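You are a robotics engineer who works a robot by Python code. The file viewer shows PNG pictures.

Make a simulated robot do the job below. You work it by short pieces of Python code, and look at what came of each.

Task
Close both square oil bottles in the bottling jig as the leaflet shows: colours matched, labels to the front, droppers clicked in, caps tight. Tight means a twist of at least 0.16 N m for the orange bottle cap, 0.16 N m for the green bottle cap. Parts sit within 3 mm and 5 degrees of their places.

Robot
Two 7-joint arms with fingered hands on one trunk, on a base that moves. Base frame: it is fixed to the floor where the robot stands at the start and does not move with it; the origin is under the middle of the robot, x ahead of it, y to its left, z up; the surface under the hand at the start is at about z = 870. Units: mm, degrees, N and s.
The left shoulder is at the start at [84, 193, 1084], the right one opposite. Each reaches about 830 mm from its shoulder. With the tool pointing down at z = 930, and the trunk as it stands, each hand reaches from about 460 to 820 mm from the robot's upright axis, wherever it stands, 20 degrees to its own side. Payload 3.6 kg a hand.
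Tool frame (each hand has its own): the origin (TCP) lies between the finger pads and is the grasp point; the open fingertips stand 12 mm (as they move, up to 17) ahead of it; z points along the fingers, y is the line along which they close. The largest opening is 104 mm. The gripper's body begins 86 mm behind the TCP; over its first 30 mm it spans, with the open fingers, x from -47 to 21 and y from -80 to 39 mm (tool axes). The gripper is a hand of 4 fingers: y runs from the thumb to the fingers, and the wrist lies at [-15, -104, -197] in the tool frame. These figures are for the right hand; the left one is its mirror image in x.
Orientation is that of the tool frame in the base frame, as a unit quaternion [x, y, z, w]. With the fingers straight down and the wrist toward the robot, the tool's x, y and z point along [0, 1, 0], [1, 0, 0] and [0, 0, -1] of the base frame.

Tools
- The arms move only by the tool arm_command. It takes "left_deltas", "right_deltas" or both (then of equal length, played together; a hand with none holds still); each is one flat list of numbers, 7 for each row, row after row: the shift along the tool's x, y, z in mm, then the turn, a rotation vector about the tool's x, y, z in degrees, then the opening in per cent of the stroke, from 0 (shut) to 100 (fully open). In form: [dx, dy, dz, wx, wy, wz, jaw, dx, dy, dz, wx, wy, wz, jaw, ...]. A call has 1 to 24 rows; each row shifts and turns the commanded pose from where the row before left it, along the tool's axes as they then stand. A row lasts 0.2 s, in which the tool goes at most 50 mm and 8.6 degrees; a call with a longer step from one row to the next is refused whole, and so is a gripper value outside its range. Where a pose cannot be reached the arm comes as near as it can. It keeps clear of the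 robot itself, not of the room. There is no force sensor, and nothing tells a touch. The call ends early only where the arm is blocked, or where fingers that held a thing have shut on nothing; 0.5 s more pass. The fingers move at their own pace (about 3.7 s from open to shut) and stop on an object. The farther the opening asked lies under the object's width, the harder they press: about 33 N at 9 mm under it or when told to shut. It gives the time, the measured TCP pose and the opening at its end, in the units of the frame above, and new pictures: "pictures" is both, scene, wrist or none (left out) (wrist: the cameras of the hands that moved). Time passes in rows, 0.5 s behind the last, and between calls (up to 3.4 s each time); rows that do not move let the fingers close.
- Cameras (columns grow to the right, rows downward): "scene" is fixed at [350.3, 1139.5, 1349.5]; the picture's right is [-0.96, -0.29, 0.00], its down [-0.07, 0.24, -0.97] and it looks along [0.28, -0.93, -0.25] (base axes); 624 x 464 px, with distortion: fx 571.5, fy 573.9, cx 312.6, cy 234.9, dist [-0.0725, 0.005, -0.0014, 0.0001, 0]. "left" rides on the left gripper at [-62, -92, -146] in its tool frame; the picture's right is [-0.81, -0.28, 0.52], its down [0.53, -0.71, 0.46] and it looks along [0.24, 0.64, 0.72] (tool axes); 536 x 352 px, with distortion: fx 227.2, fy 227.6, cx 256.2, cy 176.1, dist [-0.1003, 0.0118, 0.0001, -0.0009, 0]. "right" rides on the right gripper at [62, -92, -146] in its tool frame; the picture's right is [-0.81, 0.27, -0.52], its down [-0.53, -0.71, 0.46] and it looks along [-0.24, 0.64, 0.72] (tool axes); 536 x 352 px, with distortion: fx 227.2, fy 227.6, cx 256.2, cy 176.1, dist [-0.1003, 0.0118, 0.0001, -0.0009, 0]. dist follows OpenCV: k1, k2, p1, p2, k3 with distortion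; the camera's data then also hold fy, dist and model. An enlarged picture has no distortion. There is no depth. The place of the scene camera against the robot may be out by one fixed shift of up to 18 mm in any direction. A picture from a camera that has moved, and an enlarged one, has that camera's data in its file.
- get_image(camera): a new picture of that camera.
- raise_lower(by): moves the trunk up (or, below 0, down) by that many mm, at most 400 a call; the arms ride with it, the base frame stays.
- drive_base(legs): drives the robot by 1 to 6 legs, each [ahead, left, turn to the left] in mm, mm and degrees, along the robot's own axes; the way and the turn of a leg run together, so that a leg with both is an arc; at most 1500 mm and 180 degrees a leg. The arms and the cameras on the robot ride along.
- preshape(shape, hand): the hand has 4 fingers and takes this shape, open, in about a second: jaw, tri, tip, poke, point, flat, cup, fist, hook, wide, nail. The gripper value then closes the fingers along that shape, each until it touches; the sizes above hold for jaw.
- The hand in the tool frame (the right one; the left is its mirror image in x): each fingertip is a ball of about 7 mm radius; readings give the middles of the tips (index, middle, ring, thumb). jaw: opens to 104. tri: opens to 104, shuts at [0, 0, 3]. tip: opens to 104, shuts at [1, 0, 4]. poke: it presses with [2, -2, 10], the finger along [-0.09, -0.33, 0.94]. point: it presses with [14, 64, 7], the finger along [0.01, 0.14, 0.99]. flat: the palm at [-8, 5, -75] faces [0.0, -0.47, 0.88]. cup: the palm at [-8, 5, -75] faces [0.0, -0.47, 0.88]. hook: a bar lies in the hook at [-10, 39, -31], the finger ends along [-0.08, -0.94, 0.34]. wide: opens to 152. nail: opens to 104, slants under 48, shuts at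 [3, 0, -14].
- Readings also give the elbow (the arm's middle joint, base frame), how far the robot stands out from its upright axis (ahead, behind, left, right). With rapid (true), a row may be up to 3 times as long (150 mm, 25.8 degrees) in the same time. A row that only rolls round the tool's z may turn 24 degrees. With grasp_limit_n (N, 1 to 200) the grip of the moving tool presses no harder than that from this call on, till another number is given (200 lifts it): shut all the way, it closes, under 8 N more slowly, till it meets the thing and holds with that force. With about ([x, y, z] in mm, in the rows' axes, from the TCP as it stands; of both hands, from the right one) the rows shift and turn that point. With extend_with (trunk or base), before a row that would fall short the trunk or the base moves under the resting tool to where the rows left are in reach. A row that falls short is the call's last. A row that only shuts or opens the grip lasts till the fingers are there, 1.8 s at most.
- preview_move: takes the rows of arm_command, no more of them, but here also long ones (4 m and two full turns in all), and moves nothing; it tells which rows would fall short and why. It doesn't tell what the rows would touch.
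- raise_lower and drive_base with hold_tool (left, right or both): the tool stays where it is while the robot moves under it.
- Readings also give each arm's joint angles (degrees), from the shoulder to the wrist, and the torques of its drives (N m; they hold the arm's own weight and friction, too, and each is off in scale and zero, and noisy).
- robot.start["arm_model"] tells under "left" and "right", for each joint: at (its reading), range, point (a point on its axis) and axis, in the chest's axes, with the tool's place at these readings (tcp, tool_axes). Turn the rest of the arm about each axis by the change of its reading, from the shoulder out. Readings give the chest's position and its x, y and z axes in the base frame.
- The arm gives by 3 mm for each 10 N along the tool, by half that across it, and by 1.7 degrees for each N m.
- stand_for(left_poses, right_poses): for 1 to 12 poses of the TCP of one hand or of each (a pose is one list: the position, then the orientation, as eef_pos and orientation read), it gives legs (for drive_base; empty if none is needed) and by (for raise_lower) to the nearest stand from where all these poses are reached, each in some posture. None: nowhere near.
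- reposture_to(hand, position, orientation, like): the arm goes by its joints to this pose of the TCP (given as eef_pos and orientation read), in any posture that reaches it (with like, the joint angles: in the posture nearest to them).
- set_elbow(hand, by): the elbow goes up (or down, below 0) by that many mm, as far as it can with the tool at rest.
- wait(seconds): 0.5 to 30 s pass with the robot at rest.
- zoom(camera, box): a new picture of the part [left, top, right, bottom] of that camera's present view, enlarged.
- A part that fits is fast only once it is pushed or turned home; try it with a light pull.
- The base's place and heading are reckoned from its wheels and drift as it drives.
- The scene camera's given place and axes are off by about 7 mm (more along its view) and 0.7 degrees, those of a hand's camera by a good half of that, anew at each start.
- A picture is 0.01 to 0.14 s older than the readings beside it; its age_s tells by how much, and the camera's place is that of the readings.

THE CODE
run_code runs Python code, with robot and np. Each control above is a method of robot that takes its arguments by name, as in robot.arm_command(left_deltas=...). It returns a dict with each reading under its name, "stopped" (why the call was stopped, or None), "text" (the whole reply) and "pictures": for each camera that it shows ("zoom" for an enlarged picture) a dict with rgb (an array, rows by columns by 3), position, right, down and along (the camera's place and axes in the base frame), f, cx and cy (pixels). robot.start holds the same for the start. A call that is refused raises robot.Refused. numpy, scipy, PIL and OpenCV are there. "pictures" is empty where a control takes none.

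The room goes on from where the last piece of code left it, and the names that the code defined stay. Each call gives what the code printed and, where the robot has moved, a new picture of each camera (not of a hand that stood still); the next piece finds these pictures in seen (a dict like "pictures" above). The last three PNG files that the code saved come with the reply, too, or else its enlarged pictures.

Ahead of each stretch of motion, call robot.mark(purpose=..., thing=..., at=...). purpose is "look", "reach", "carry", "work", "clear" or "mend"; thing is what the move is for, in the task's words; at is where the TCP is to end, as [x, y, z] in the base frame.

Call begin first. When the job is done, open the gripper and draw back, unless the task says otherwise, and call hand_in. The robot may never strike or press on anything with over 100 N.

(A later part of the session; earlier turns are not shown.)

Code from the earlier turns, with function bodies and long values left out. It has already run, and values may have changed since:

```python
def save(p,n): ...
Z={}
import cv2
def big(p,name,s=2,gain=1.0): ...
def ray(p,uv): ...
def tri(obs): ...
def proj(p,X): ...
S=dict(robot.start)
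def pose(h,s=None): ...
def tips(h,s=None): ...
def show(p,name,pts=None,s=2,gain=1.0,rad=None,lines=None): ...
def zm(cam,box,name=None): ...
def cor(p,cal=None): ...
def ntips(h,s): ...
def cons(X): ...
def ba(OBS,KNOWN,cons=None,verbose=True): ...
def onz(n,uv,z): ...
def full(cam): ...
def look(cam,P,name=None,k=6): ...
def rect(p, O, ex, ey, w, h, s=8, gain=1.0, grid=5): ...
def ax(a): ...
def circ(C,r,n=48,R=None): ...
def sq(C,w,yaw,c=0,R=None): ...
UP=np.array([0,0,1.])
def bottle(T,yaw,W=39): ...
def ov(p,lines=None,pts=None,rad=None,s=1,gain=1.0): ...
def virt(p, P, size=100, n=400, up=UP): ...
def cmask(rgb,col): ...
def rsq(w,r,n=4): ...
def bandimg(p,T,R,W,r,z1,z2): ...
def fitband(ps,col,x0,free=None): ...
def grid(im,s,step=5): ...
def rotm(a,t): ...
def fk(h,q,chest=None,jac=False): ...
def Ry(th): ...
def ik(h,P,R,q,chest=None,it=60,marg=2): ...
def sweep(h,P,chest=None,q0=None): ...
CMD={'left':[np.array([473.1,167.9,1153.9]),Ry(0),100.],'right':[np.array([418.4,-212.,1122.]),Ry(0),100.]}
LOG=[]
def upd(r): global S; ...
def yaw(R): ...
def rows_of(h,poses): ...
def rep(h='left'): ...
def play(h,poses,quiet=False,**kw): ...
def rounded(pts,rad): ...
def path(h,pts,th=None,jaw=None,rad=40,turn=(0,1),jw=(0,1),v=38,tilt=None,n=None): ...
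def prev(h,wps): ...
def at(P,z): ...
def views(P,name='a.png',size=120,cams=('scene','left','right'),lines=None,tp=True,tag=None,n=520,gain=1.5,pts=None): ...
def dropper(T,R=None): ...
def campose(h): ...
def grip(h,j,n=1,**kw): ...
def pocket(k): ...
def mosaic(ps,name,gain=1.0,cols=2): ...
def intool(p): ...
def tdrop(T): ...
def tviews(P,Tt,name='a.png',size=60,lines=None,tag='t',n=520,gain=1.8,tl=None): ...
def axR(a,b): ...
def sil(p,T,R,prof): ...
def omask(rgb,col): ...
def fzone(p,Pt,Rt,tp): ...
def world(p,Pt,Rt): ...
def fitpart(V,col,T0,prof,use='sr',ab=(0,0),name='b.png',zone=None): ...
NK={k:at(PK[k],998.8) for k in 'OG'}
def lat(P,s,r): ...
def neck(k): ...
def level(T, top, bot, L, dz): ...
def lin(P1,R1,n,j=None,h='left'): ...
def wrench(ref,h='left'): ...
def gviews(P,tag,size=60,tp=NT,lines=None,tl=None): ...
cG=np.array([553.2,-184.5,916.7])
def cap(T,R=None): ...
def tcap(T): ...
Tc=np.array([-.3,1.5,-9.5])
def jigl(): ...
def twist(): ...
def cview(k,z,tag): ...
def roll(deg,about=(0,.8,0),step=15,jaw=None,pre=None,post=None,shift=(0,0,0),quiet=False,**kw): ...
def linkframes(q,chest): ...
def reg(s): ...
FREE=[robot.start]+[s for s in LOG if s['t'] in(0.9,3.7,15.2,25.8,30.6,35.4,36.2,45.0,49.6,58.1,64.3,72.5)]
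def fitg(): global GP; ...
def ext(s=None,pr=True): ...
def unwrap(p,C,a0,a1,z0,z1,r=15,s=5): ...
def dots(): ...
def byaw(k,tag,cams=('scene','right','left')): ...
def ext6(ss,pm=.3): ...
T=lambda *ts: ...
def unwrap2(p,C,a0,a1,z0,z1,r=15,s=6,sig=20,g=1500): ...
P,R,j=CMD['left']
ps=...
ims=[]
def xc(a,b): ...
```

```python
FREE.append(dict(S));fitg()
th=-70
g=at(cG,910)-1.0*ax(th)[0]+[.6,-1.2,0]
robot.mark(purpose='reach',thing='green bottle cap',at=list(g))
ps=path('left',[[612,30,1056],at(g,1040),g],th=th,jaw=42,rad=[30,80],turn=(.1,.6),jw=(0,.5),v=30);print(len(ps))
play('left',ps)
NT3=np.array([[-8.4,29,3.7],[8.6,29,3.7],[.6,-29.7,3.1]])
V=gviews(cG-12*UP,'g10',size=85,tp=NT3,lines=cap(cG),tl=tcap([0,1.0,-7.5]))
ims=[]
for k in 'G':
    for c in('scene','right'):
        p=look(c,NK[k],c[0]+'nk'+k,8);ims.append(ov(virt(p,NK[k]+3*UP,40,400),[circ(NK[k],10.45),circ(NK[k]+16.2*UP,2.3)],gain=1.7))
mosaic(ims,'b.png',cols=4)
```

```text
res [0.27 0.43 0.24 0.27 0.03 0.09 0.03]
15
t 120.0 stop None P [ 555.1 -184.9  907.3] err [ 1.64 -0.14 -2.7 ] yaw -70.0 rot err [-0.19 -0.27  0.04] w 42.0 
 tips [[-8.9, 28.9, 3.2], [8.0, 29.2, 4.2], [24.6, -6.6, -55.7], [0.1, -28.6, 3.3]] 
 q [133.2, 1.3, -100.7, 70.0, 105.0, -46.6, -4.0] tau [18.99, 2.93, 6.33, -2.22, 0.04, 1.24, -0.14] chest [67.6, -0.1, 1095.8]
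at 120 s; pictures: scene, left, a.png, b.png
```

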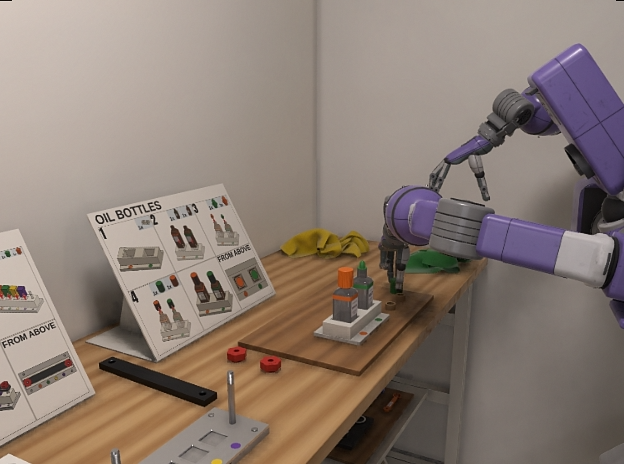

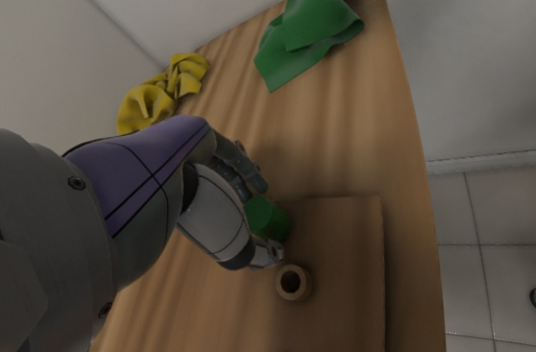

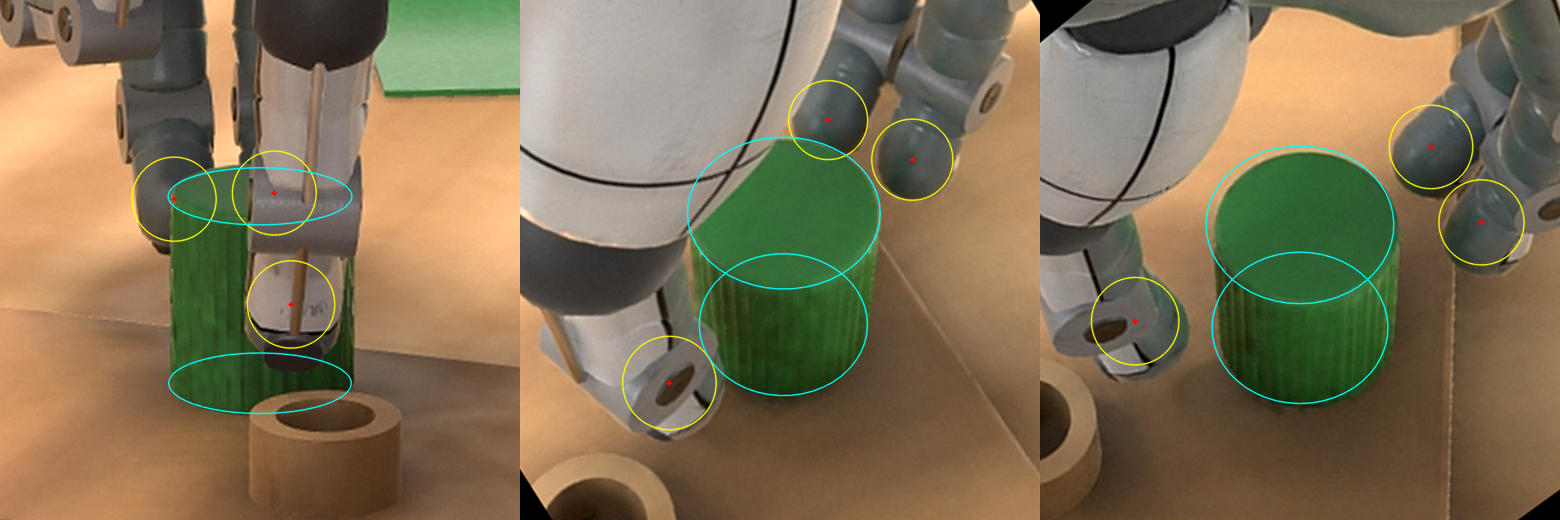

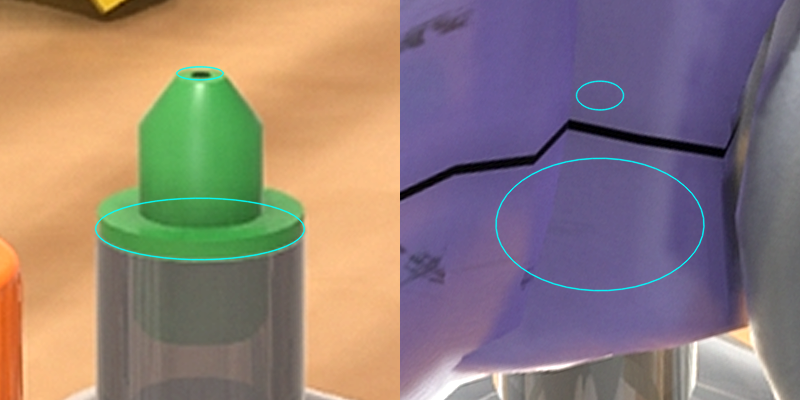

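```python
th=80
hv=at(NK['G'],1038.5)-Ry(th).apply([-.5,.7,-9.5])
ps=path('left',[at(g,985),[585,-70,1072],at(hv,1072),hv],th=th,rad=[50,50,22],turn=(.22,.9),v=30);print(len(ps))
Pr,Rr=pose('right');RP=Pr+Rr.apply([[6,59,3],[10,62,-15],[14,58,-42],[16,30,-80],[16,0,-100],[0,-50,-130],[62,-92,-146],[-15,-104,-197],[0,-60,2]])
q=np.array(S['left_joint angles'])
for p,r,j in ps:
    q,e=ik('left',p,r,q);Pn=fk('left',q,None,True)[3];a=(Pn[4]-Pn[5]);a/=np.linalg.norm(a)
    d=lambda Y:np.linalg.norm(RP-Y,axis=1).min()
    print(p.round(),round(yaw(r)),round(e,1),'cam',round(d(p+r.apply([-62,-92,-155]))),'wrist',round(d(Pn[5])),'bulge',round(d(Pn[5]+100*a)))
prev('left',[(p,yaw(r)) for p,r,j in ps[1::2]]+[(hv,80),(hv-18*UP,80),(hv-18*UP,0),(hv-18*UP,-85),(hv-20*UP,0),(hv-22*UP,80)])
```

```text
24
[ 553. -185.  920.] -70 0.0 cam 98 wrist 133 bulge 213
[ 553. -185.  940.] -70 0.0 cam 91 wrist 131 bulge 211
[ 555. -179.  969.] -70 0.0 cam 91 wrist 135 bulge 214
[ 558. -168.  991.] -66 0.0 cam 91 wrist 143 bulge 224
[ 561. -158. 1004.] -57 0.0 cam 87 wrist 147 bulge 229
[ 564. -148. 1013.] -49 0.0 cam 82 wrist 149 bulge 232
[ 566. -139. 1020.] -41 0.0 cam 77 wrist 147 bulge 233
[ 569. -130. 1027.] -33 0.0 cam 68 wrist 144 bulge 232
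[ 571. -122. 1033.] -25 0.0 cam 60 wrist 139 bulge 227
[ 573. -114. 1039.] -17 0.0 cam 54 wrist 135 bulge 220
[ 575. -106. 1045.] -9 0.0 cam 50 wrist 130 bulge 213
[ 577.  -98. 1050.] 0 0.0 cam 52 wrist 126 bulge 206
[ 579.  -90. 1055.] 8 0.0 cam 58 wrist 122 bulge 200
[ 581.  -81. 1060.] 16 0.0 cam 69 wrist 119 bulge 195
[ 583.  -72. 1063.] 24 0.0 cam 79 wrist 117 bulge 190
[ 585.  -63. 1067.] 32 0.0 cam 92 wrist 117 bulge 187
[ 586.  -53. 1069.] 40 0.0 cam 107 wrist 119 bulge 186
[ 588.  -42. 1071.] 48 0.0 cam 124 wrist 124 bulge 184
[ 589.  -30. 1072.] 57 0.0 cam 142 wrist 131 bulge 184
[ 591.  -17. 1072.] 65 0.0 cam 162 wrist 141 bulge 185
[ 593.   -2. 1072.] 73 0.0 cam 184 wrist 155 bulge 189
[ 594.   13. 1059.] 80 0.0 cam 202 wrist 166 bulge 194
[ 594.   14. 1039.] 80 0.0 cam 199 wrist 158 bulge 194
[ 594.   14. 1029.] 80 0.0 cam 198 wrist 154 bulge 194
every row is in reach
left fingertips at the last pose, as now bent (base frame): [[608.0, 41.0, 1002.0], [591.0, 44.0, 1002.0], [568.0, 12.0, 1062.0], [589.0, -14.0, 1003.0]]
at 120 s; pictures: scene
```

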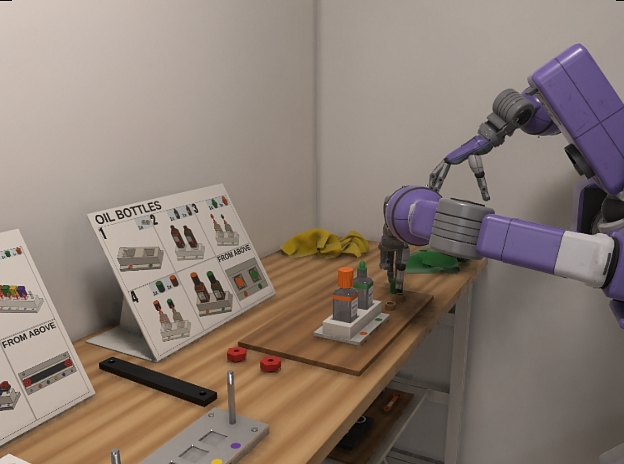

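```python
FREE.append(dict(S))
grip('left',5,grasp_limit_n=18)
V=tviews(cG-14*UP,None,size=65,lines=cap(cG),tl=tcap([0,1,-9.5]),tag='g11',name='b.png')
assert 15<S['left_gripper_width']<26
robot.mark(purpose='carry',thing='green bottle cap',at=list(hv-15*UP))
ps=path('left',[at(g,985),[598,-60,1072],at(hv,1072),hv],th=th,rad=[50,50,22],turn=(.22,.9),v=30);print(len(ps))
play('left',ps);FREE.append(dict(S))
V=tviews(NK['G']+16*UP,None,size=65,lines=cap(at(NK['G'],1038.5))+neck('G')[:1],tl=tcap(Tc),tag='h20')
```

```text
t 121.3 stop None P [ 555.1 -185.   907.6] err [ 1.64 -0.24 -2.4 ] yaw -70.0 rot err [-0.19 -0.27  0.04] w 22.0 
 tips [[-10.5, 18.4, 3.7], [8.8, 18.8, 3.8], [26.0, -7.4, -61.3], [-0.2, -18.1, 3.7]] 
 q [133.2, 1.3, -100.7, 70.0, 105.0, -46.6, -4.0] tau [18.73, 2.24, 6.42, -2.52, 0.06, 1.22, -0.16] chest [67.6, -0.2, 1095.8]
24
t 126.5 stop None P [ 593.7   14.  1028.2] err [-0.59  0.05 -0.8 ] yaw 79.9 rot err [ 0.09 -0.24 -0.1 ] w 20.9 
 tips [[-9.3, 17.6, 4.2], [8.8, 18.8, 3.8], [25.8, -3.9, -66.2], [1.1, -18.5, 3.6]] 
 q [148.4, -6.9, -108.3, 49.4, 92.8, -114.9, 125.7] tau [18.41, 4.41, 3.56, -3.76, -0.41, -0.08, -0.14] chest [67.7, -0.2, 1095.4]
at 127 s; pictures: scene, left, b.png, a.png
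```

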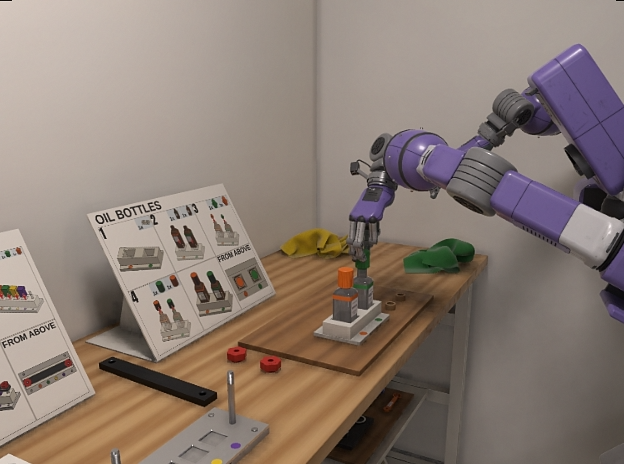

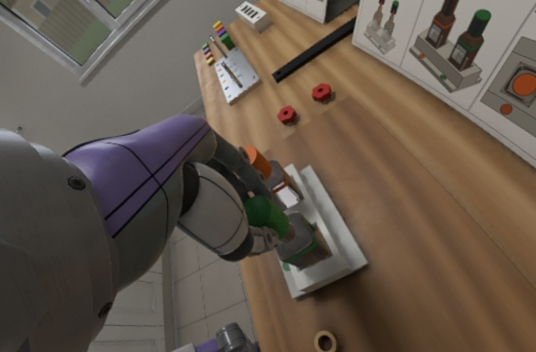

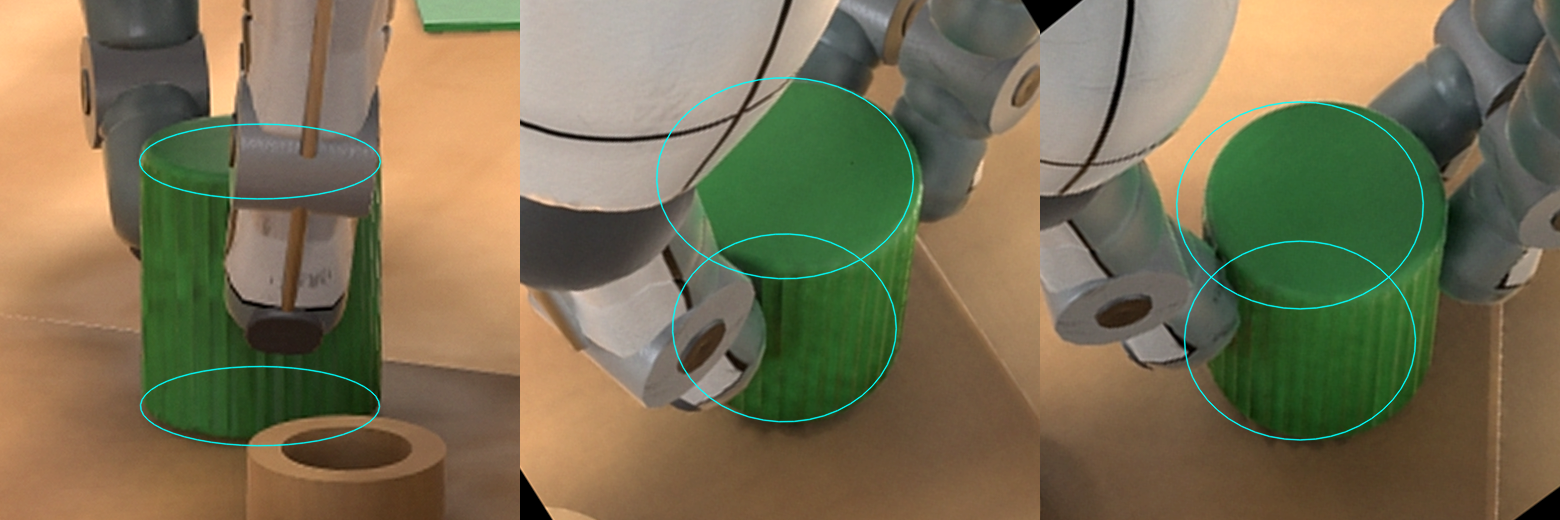

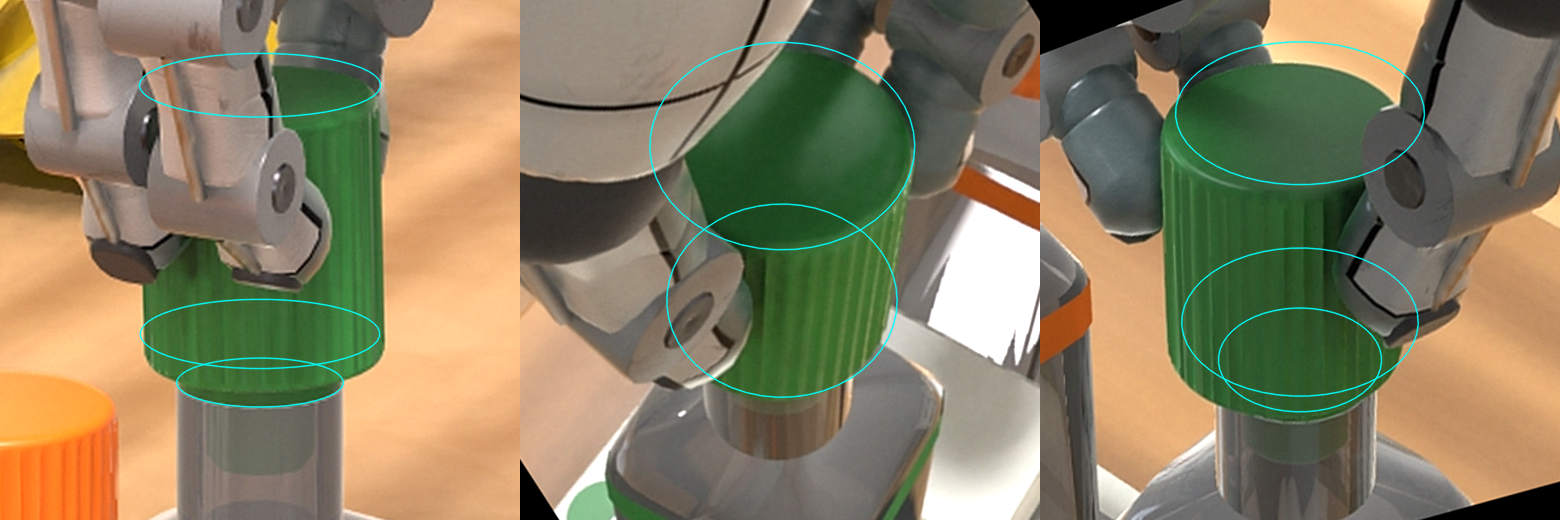

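```python
fitg();R=Ry(th);Ph=hv-lat(NK['G'],.5,-1.3);print(Ph,NK['G'])
play('left',[(Ph-d*UP,R,5) for d in(.5,2.5,5.5,9,12,14.5,16)]);ext()
V=tviews(NK['G']+5*UP,None,size=65,lines=cap(at(NK['G'],1023.7)),tl=[],tag='h21')
```

```text
res [0.25 0.44 0.23 0.28 0.03 0.09 0.03]
[ 595.04   12.89 1029.  ] [594.91  14.56 998.8 ]
t 128.2 stop None P [ 595.4   13.6 1014. ] err [0.36 0.71 1.  ] yaw 80.0 rot err [ 0.09 -0.24  0.02] w 21.0 
 tips [[-9.3, 17.6, 4.2], [9.0, 18.0, 2.8], [25.8, -3.9, -66.2], [1.1, -18.5, 3.6]] 
 q [147.1, -6.6, -108.2, 50.6, 92.1, -114.2, 127.1] tau [13.89, 2.96, 3.06, -2.98, 0.21, -0.08, -0.24] chest [67.2, -0.3, 1095.5]
t 128.2 F [-0.66  0.74 -7.58] cw twist -0.013 +- 0.045 d [-4.71 -1.06 -0.44  0.99  0.58  0.11 -0.07]
at 128 s; pictures: scene, left, a.png
```

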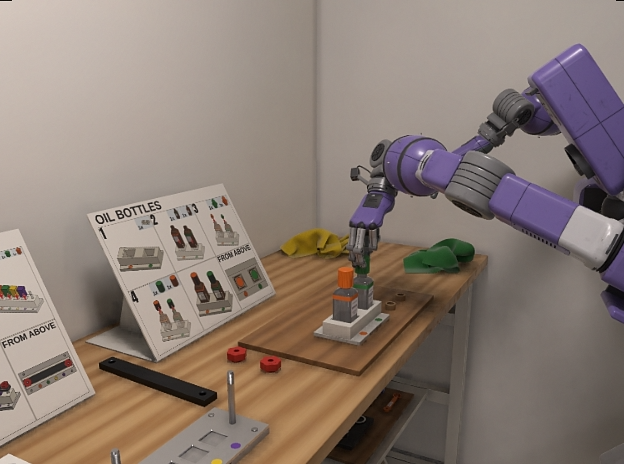

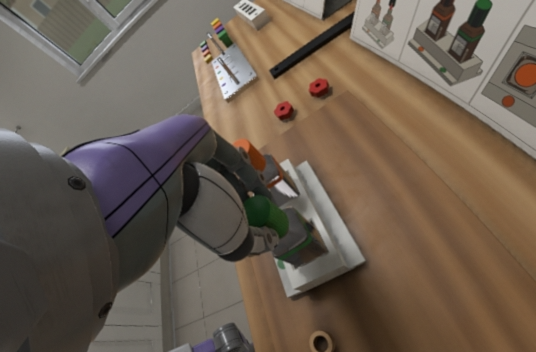

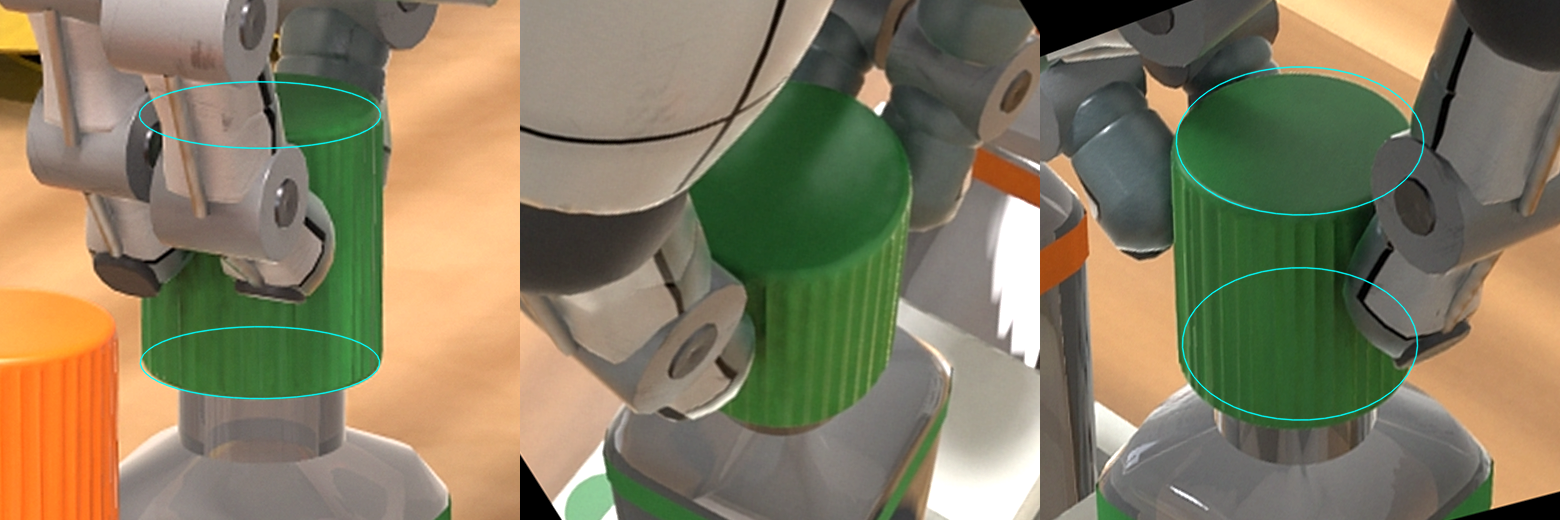

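```python
robot.mark(purpose='work',thing='green bottle cap',at=list(CMD['left'][0]))
AB=(0,1.0,0)
roll(160,about=(0,1.2,0));w=ext();tot=160
V=tviews(NK['G'],None,size=75,lines=cap(at(NK['G'],1022.6)),tl=[],tag='x1',name='c.png')
assert -w[5]<.16 and 16<S['left_gripper_width']<25
roll(-160,about=AB,step=20,pre=40,shift=(0,0,1));FREE.append(dict(S))
roll(160,about=AB,pre=5,shift=(0,0,-4));w=ext();tot+=160
V=cview('G',1021.4,'x2')
```

```text
t 131.0 stop None P [ 594.1   15.5 1013.6] err [-0.94  0.25  0.6 ] yaw -79.9 rot err [ 0.12 -0.1   0.1 ] w 21.4 
 tips [[-9.3, 17.6, 4.2], [9.0, 18.0, 2.8], [25.8, -3.9, -66.2], [1.1, -18.5, 3.6]] 
 q [131.1, 24.6, -78.1, 69.1, 111.7, -75.7, -34.1] tau [16.61, 0.87, 5.32, 0.22, 0.25, 0.85, -0.2] chest [67.3, -0.1, 1095.5]
t 131.0 F [-0.56 -1.42 -4.55] cw twist 0.047 +- 0.043 d [-3.22 -0.04 -1.09  0.85  0.   -0.2  -0.04]
t 134.3 stop None P [ 594.6   13.9 1013.8] err [-0.44  0.62 -0.2 ] yaw 80.0 rot err [-0.13 -0.22  0.02] w 42.1 
 tips [[-9.4, 27.1, 4.0], [9.2, 27.6, 4.6], [25.3, -7.0, -56.0], [1.1, -29.1, 2.1]] 
 q [145.1, -5.6, -104.1, 51.3, 88.1, -116.0, 127.6] tau [18.41, 2.75, 3.92, -3.84, -0.41, -0.08, -0.21] chest [67.5, 0.0, 1095.8]
t 137.9 stop None P [ 594.6   16.5 1010.6] err [-0.44  1.25  0.6 ] yaw -80.1 rot err [-0.46 -0.04 -0.13] w 21.6 
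 tips [[-7.2, 18.2, 4.4], [9.7, 17.3, 2.7], [25.0, -4.7, -66.3], [0.1, -18.3, 2.2]] 
 q [130.8, 25.0, -78.4, 69.5, 112.2, -74.9, -34.6] tau [17.29, 0.08, 5.36, -0.44, 0.26, 0.38, -0.18] chest [67.8, -0.7, 1094.6]
t 137.9 F [-1.8   0.22 -3.84] cw twist 0.048 +- 0.044 d [-2.52 -0.82 -1.09  0.19  0.01 -0.68 -0.02]
at 138 s; pictures: scene, left, c.png, a.png, b.png
```

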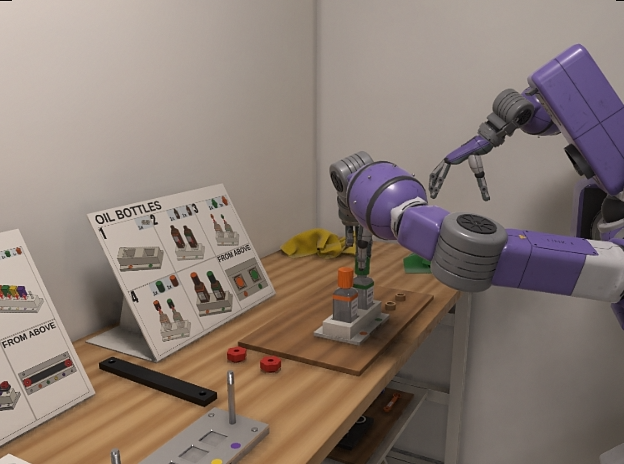

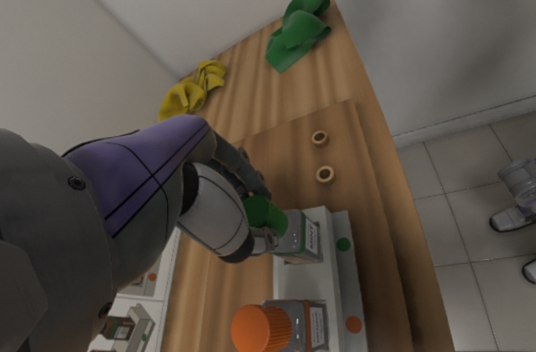

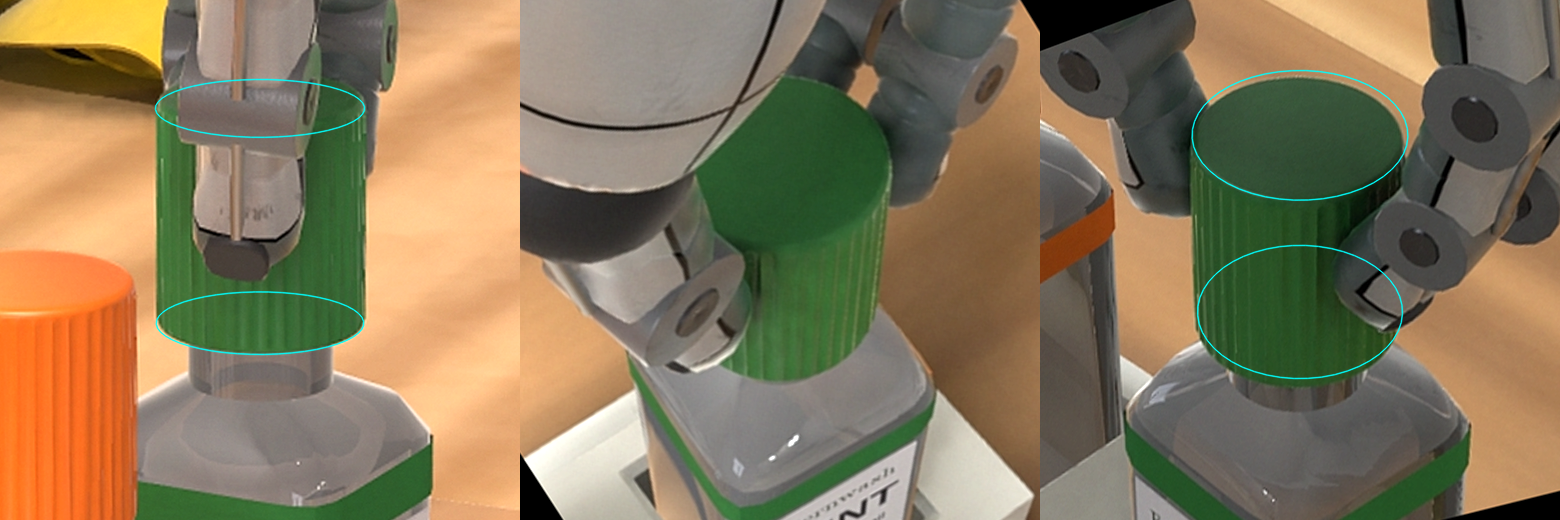

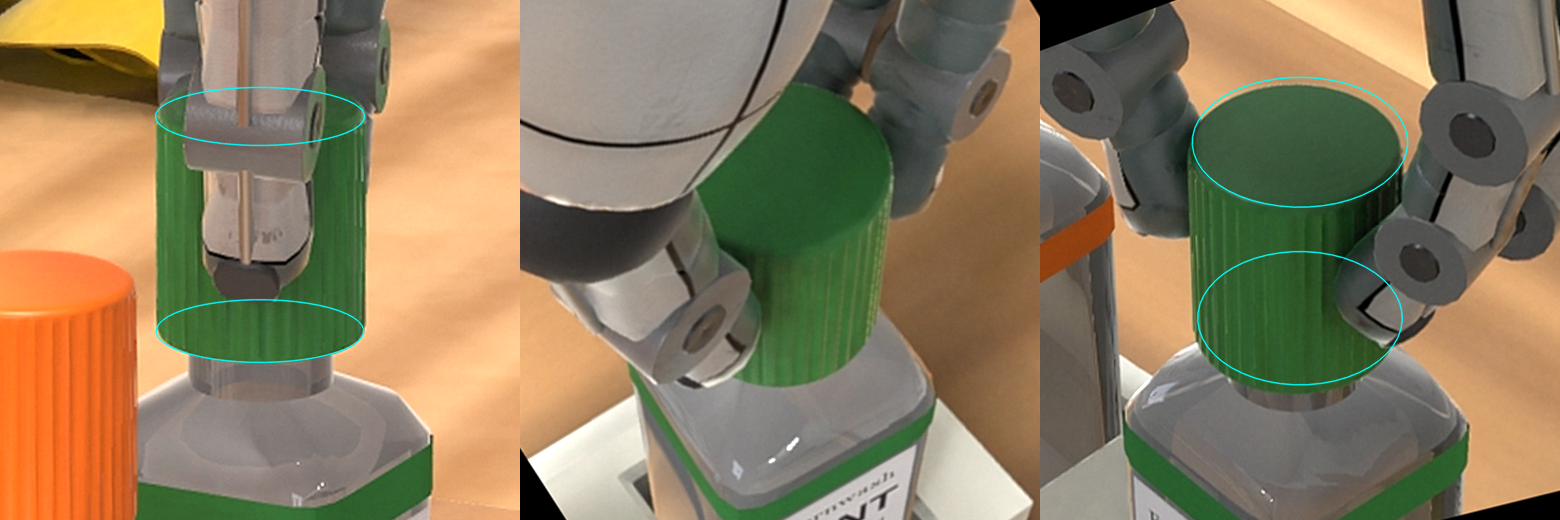

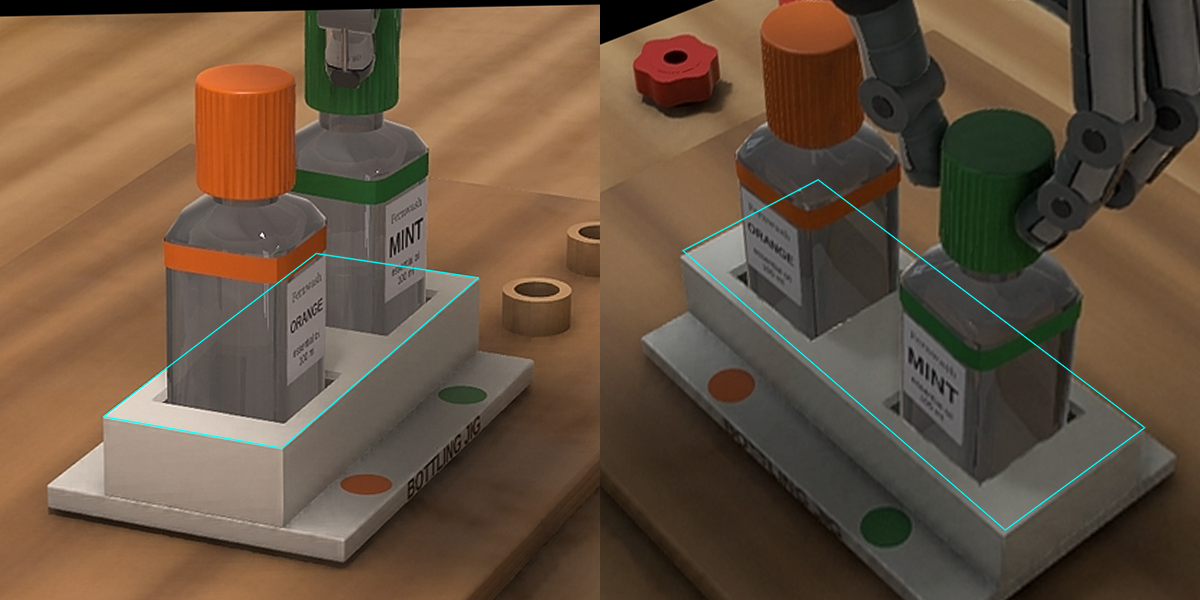

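```python
roll(-156,about=AB,step=20,pre=40,shift=(0,0,3));FREE.append(dict(S))
roll(160,about=AB,pre=5,shift=(0,0,-4));w=ext();tot+=160
V=tviews(NK['G'],None,size=75,lines=cap(at(NK['G'],1020.2)),tl=[],tag='x3',name='c.png')
assert -w[5]<.16 and 16<S['left_gripper_width']<25 and S['left_fingertips'][3][0]>-2.2
roll(-160,about=AB,step=20,pre=40,shift=(0,0,3));FREE.append(dict(S))
roll(160,about=AB,pre=5,shift=(0,0,-4));w=ext();tot+=160
V=cview('G',1019,'x4')
```

```text
t 141.2 stop None P [ 593.1   13.8 1011.3] err [-1.87  0.5  -1.7 ] yaw 76.1 rot err [-0.24 -0.09  0.11] w 42.5 
 tips [[-9.9, 26.9, 4.6], [8.6, 28.4, 4.0], [25.0, -7.2, -55.6], [0.0, -28.0, 2.7]] 
 q [145.3, -4.1, -103.6, 55.0, 87.2, -114.6, 126.0] tau [18.5, 3.96, 4.45, -3.7, -0.31, -0.27, -0.15] chest [67.8, -0.6, 1094.7]
t 144.8 stop None P [ 596.    14.9 1008.2] err [ 0.89 -0.36 -0.8 ] yaw -84.4 rot err [ 0.01 -0.11 -0.38] w 19.9 
 tips [[-8.9, 16.9, 3.1], [8.4, 16.1, 4.1], [25.1, -4.0, -66.0], [-0.4, -18.6, 2.3]] 
 q [130.5, 23.4, -78.3, 66.4, 113.9, -77.2, -40.0] tau [19.02, 0.56, 5.22, -0.44, 0.22, 0.32, -0.13] chest [66.8, -0.6, 1095.8]
t 144.8 F [-1.89  1.24 -2.3 ] cw twist -0.011 +- 0.043 d [-1.04 -0.38 -1.04  0.08 -0.07 -0.68  0.03]
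t 148.3 stop None P [ 593.4   13.7 1010.2] err [-1.57  0.4  -1.8 ] yaw 76.0 rot err [ 0.01  0.11 -0.02] w 41.7 
 tips [[-8.9, 27.4, 4.0], [8.6, 28.3, 3.9], [25.5, -7.0, -55.1], [0.5, -29.0, 3.1]] 
 q [144.9, -4.1, -103.1, 54.9, 86.5, -114.9, 125.8] tau [19.6, 4.03, 4.39, -3.53, -0.3, -0.14, -0.14] chest [67.9, 0.1, 1093.9]
t 152.0 stop None P [ 594.1   15.4 1008. ] err [-1.01  0.14  0.  ] yaw -84.0 rot err [-0.22 -0.13 -0.04] w 20.2 
 tips [[-10.3, 16.2, 4.7], [10.2, 16.0, 3.4], [25.0, -5.1, -65.7], [0.4, -18.7, 3.5]] 
 q [130.9, 23.8, -78.8, 66.9, 114.3, -76.7, -39.8] tau [18.83, 0.61, 5.12, -0.77, 0.18, 0.18, -0.13] chest [67.9, 0.0, 1093.9]
t 152.0 F [-2.13  1.82 -2.45] cw twist -0.012 +- 0.044 d [-1.18 -0.32 -1.17 -0.18 -0.1  -0.83  0.03]
at 152 s; pictures: scene, left, c.png, a.png, b.png
```

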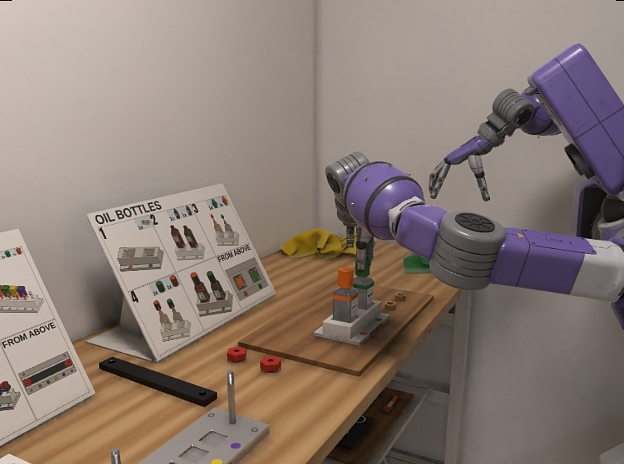

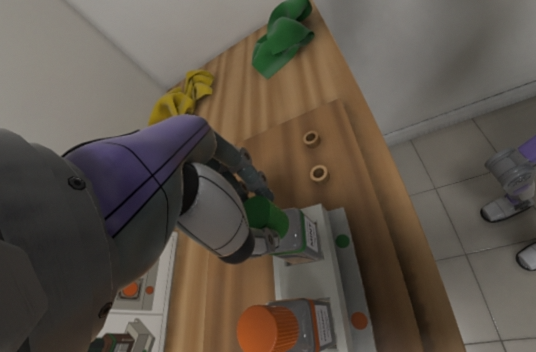

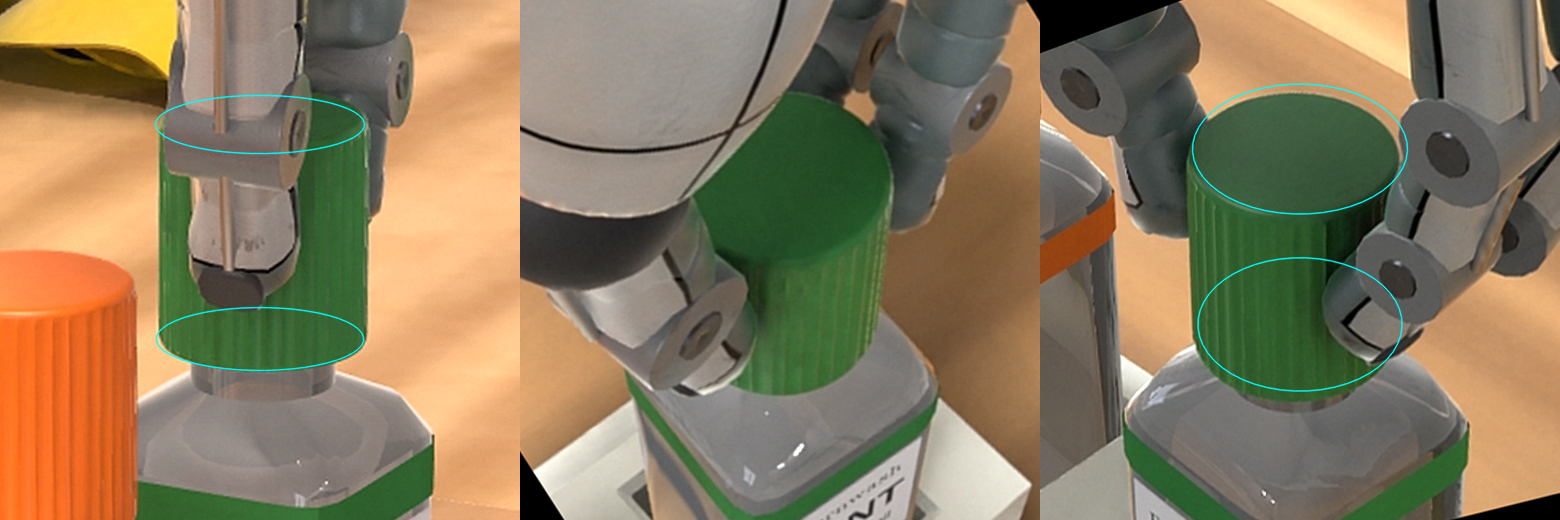

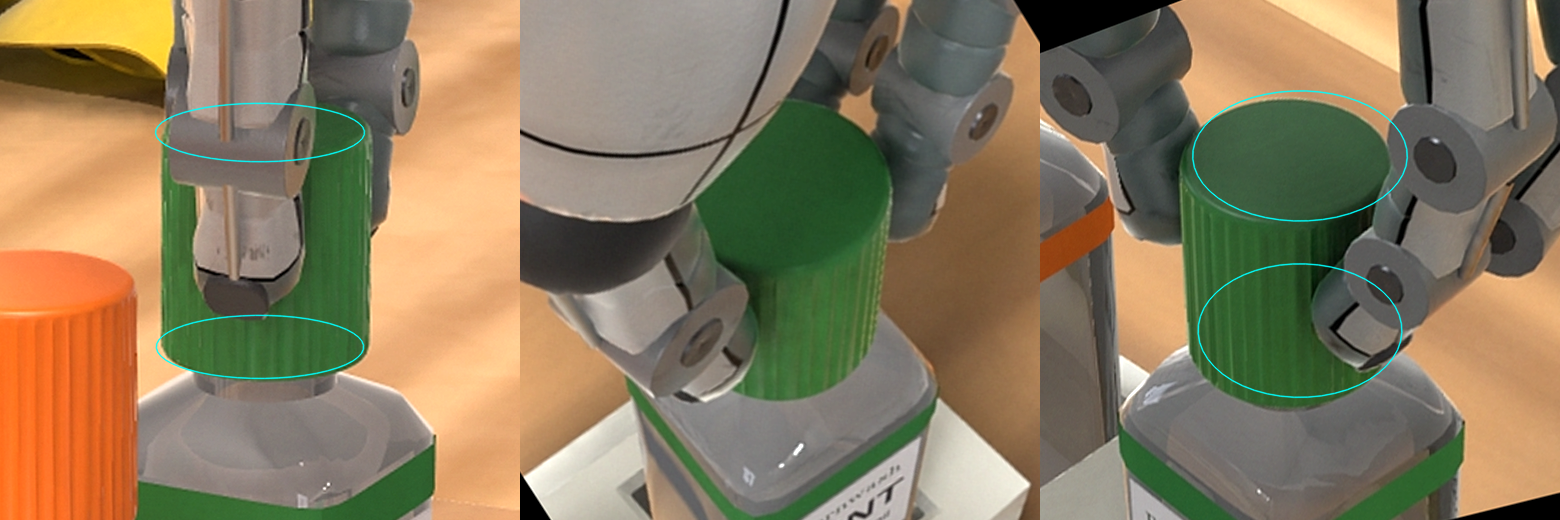

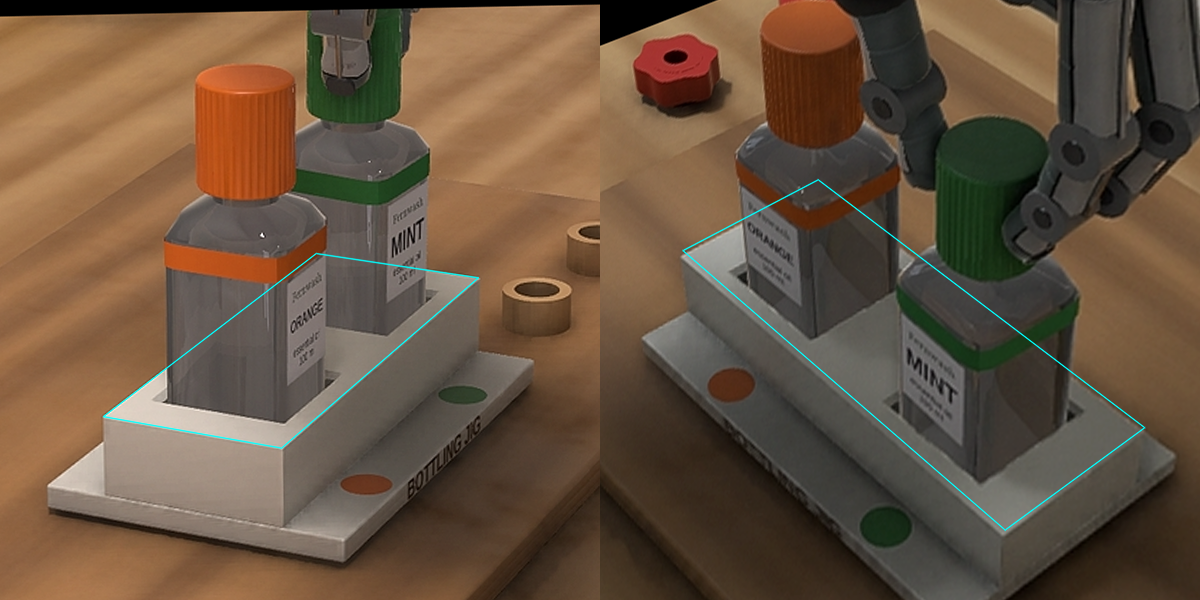

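```python
roll(-156,about=AB,step=20,pre=40,shift=(0,-.2,2));FREE.append(dict(S));fitg()
grip('left',5,grasp_limit_n=27);ext()
roll(85,about=AB,step=13,shift=(0,0,-3.5));tot+=85;ext()
upd(robot.wait(seconds=.5));ext();ext6(LOG[-2:])
V=cview('G',1018.4,'x5')
```

```text
t 155.6 stop None P [ 594.3   13.9 1008.9] err [-0.6   0.78 -1.1 ] yaw 71.8 rot err [-0.11  0.02 -0.19] w 42.4 
 tips [[-8.9, 26.7, 4.2], [8.4, 28.1, 4.1], [24.5, -6.9, -55.9], [-0.2, -28.9, 2.1]] 
 q [146.3, -2.6, -104.9, 58.9, 87.8, -111.9, 124.4] tau [18.27, 3.06, 4.4, -3.52, -0.35, -0.24, -0.14] chest [67.9, 0.1, 1094.0]
res [0.31 0.47 0.24 0.27 0.04 0.09 0.03]
t 156.9 stop None P [ 594.7   13.7 1007.8] err [-0.2   0.58 -2.2 ] yaw 71.8 rot err [-0.1   0.13 -0.19] w 21.2 
 tips [[-8.6, 18.1, 3.8], [9.9, 16.8, 3.6], [25.2, -6.5, -60.9], [-1.3, -17.6, 1.4]] 
 q [146.3, -2.6, -104.8, 58.8, 87.8, -111.9, 124.3] tau [19.48, 3.22, 4.58, -3.94, -0.39, -0.25, -0.18] chest [68.0, 0.1, 1094.0]
t 156.9 F [-0.56 -0.37  1.83] cw twist 0.010 +- 0.045 d [ 0.97 -0.34  0.27 -0.27 -0.01 -0.1  -0.02]
t 159.0 stop None P [ 594.6   15.3 1007.1] err [0.36 1.01 0.6 ] yaw -13.1 rot err [ 0.05 -0.25 -0.07] w 21.1 
 tips [[-7.6, 18.3, 3.5], [11.3, 16.2, 3.3], [25.4, -5.0, -65.5], [-1.3, -17.6, 1.4]] 
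 q [145.2, 26.7, -97.1, 94.7, 78.0, -70.4, 59.1] tau [15.19, 0.64, 5.91, -2.15, -0.21, 0.85, -0.26] chest [67.3, -0.4, 1095.1]
t 159.0 F [ 0.73 -0.88 -3.4 ] cw twist 0.128 +- 0.044 d [-1.78 -0.47 -1.    0.98  0.13  0.06 -0.1 ]
t 159.5 F [ 0.22 -0.29 -3.21] cw twist 0.122 +- 0.044 d [-1.4  -0.6  -1.24  0.7   0.2  -0.08 -0.12]
[159.0, 159.5] tool F,M [-0.62 -0.46  3.67 -0.28  0.06  0.07] sd [0.59 0.85 0.41 0.19 0.12 0.07]
at 159 s; pictures: scene, left, a.png, b.png
```

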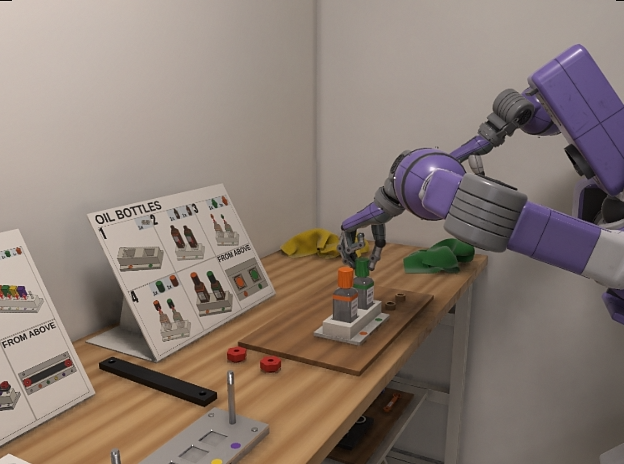

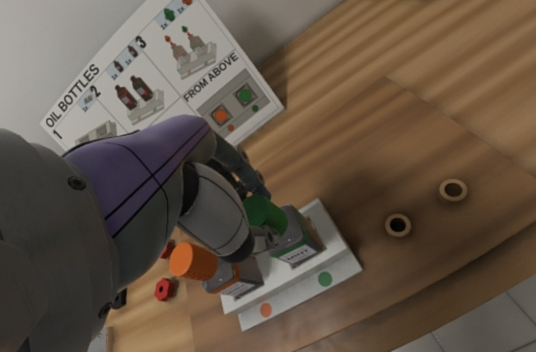

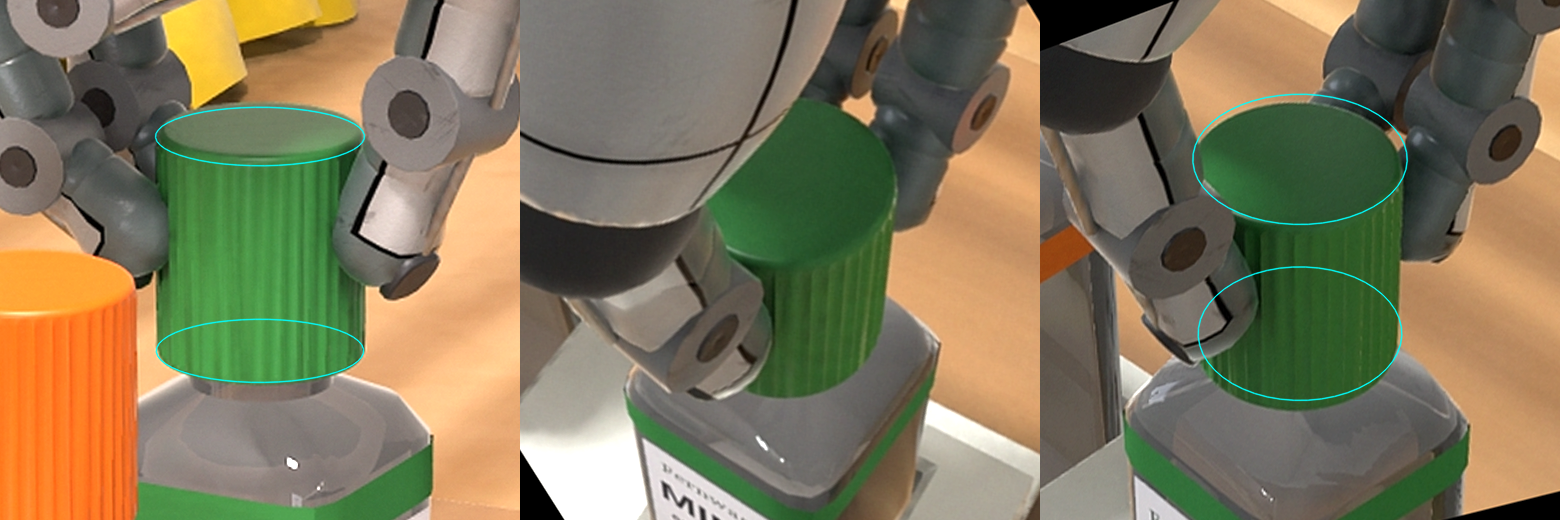

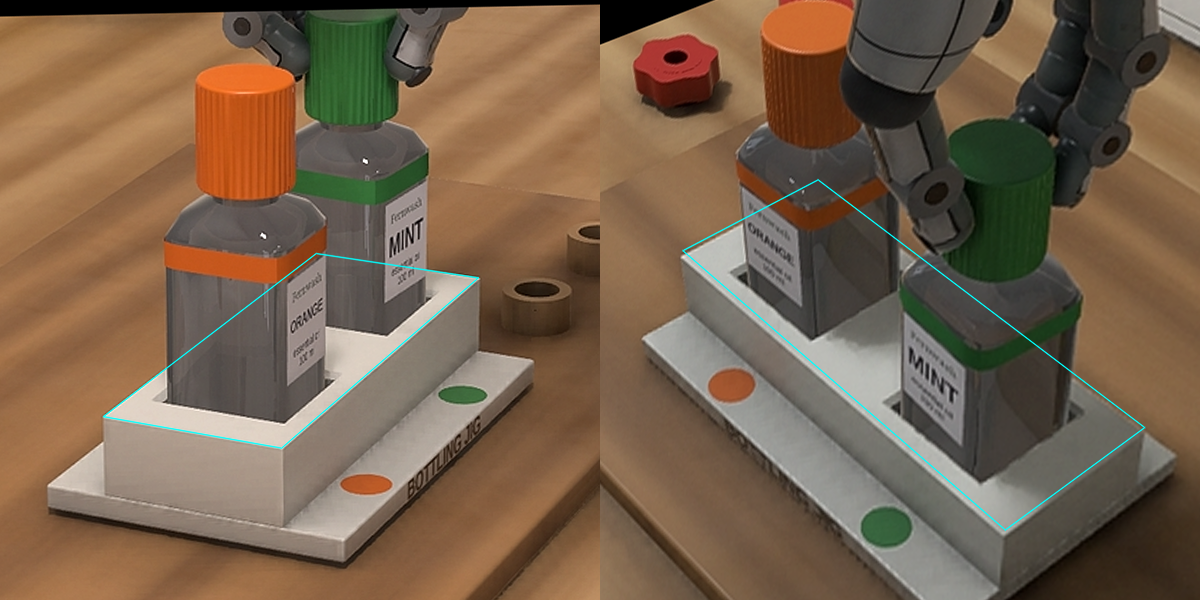

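```python
def turned(k,t0,t1,o=(0,0),o2=(-.4,-.4)):
    a0={'O':157,'G':148}[k];out=[]
    A=[unwrap2(Z['s'+t],NK[k]+lat(NK[k],x,0),40,170,1017,985) for t,x in zip((t0,t1),o)]
    B=[unwrap2(Z['r'+t],NK[k]+lat(NK[k],0,x),a0,a0+130,1015.5,983.5) for t,x in zip((t0,t1),o2)]
    print('cap turned',[tuple(map(float,v)) for v in xc(*A)],[tuple(map(float,v)) for v in xc(*B)]);mosaic([A[0],B[0],A[1],B[1]],'c.png')
roll(20,about=AB,step=7);tot+=20;ext()
upd(robot.wait(seconds=.5));ext();ext6(LOG[-2:])
V=cview('G',1018.3,'x6');turned('G','x5','x6')
```

```text
t 160.6 stop None P [ 594.8   15.7 1006. ] err [ 0.43  1.09 -0.5 ] yaw -32.9 rot err [-0.05 -0.16  0.13] w 21.1 
 tips [[-7.6, 18.3, 3.5], [11.3, 16.0, 2.5], [25.4, -5.0, -65.5], [-1.3, -17.6, 1.4]] 
 q [141.8, 30.1, -93.7, 91.9, 86.6, -62.8, 33.2] tau [15.61, 0.03, 6.37, -1.6, -0.06, 1.36, -0.34] chest [67.2, -0.1, 1095.3]
t 160.6 F [ 1.11 -2.13 -3.38] cw twist 0.269 +- 0.045 d [-1.81 -0.75 -0.8   1.09  0.12  0.28 -0.18]
t 161.1 F [ 1.47 -2.1  -3.78] cw twist 0.193 +- 0.045 d [-1.53 -0.85 -1.25  1.06  0.04  0.23 -0.13]
[160.6, 161.1] tool F,M [-1.39  0.4   4.16 -0.46  0.09  0.15] sd [0.46 0.93 0.41 0.2  0.1  0.07]
cap turned [(0.6, 16.7), (0.53, 25.7), (0.49, -10.5)] [(0.18, 15.5), (0.17, -11.2), (0.12, 43.7)]
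at 161 s; pictures: scene, left, a.png, b.png, c.png
```

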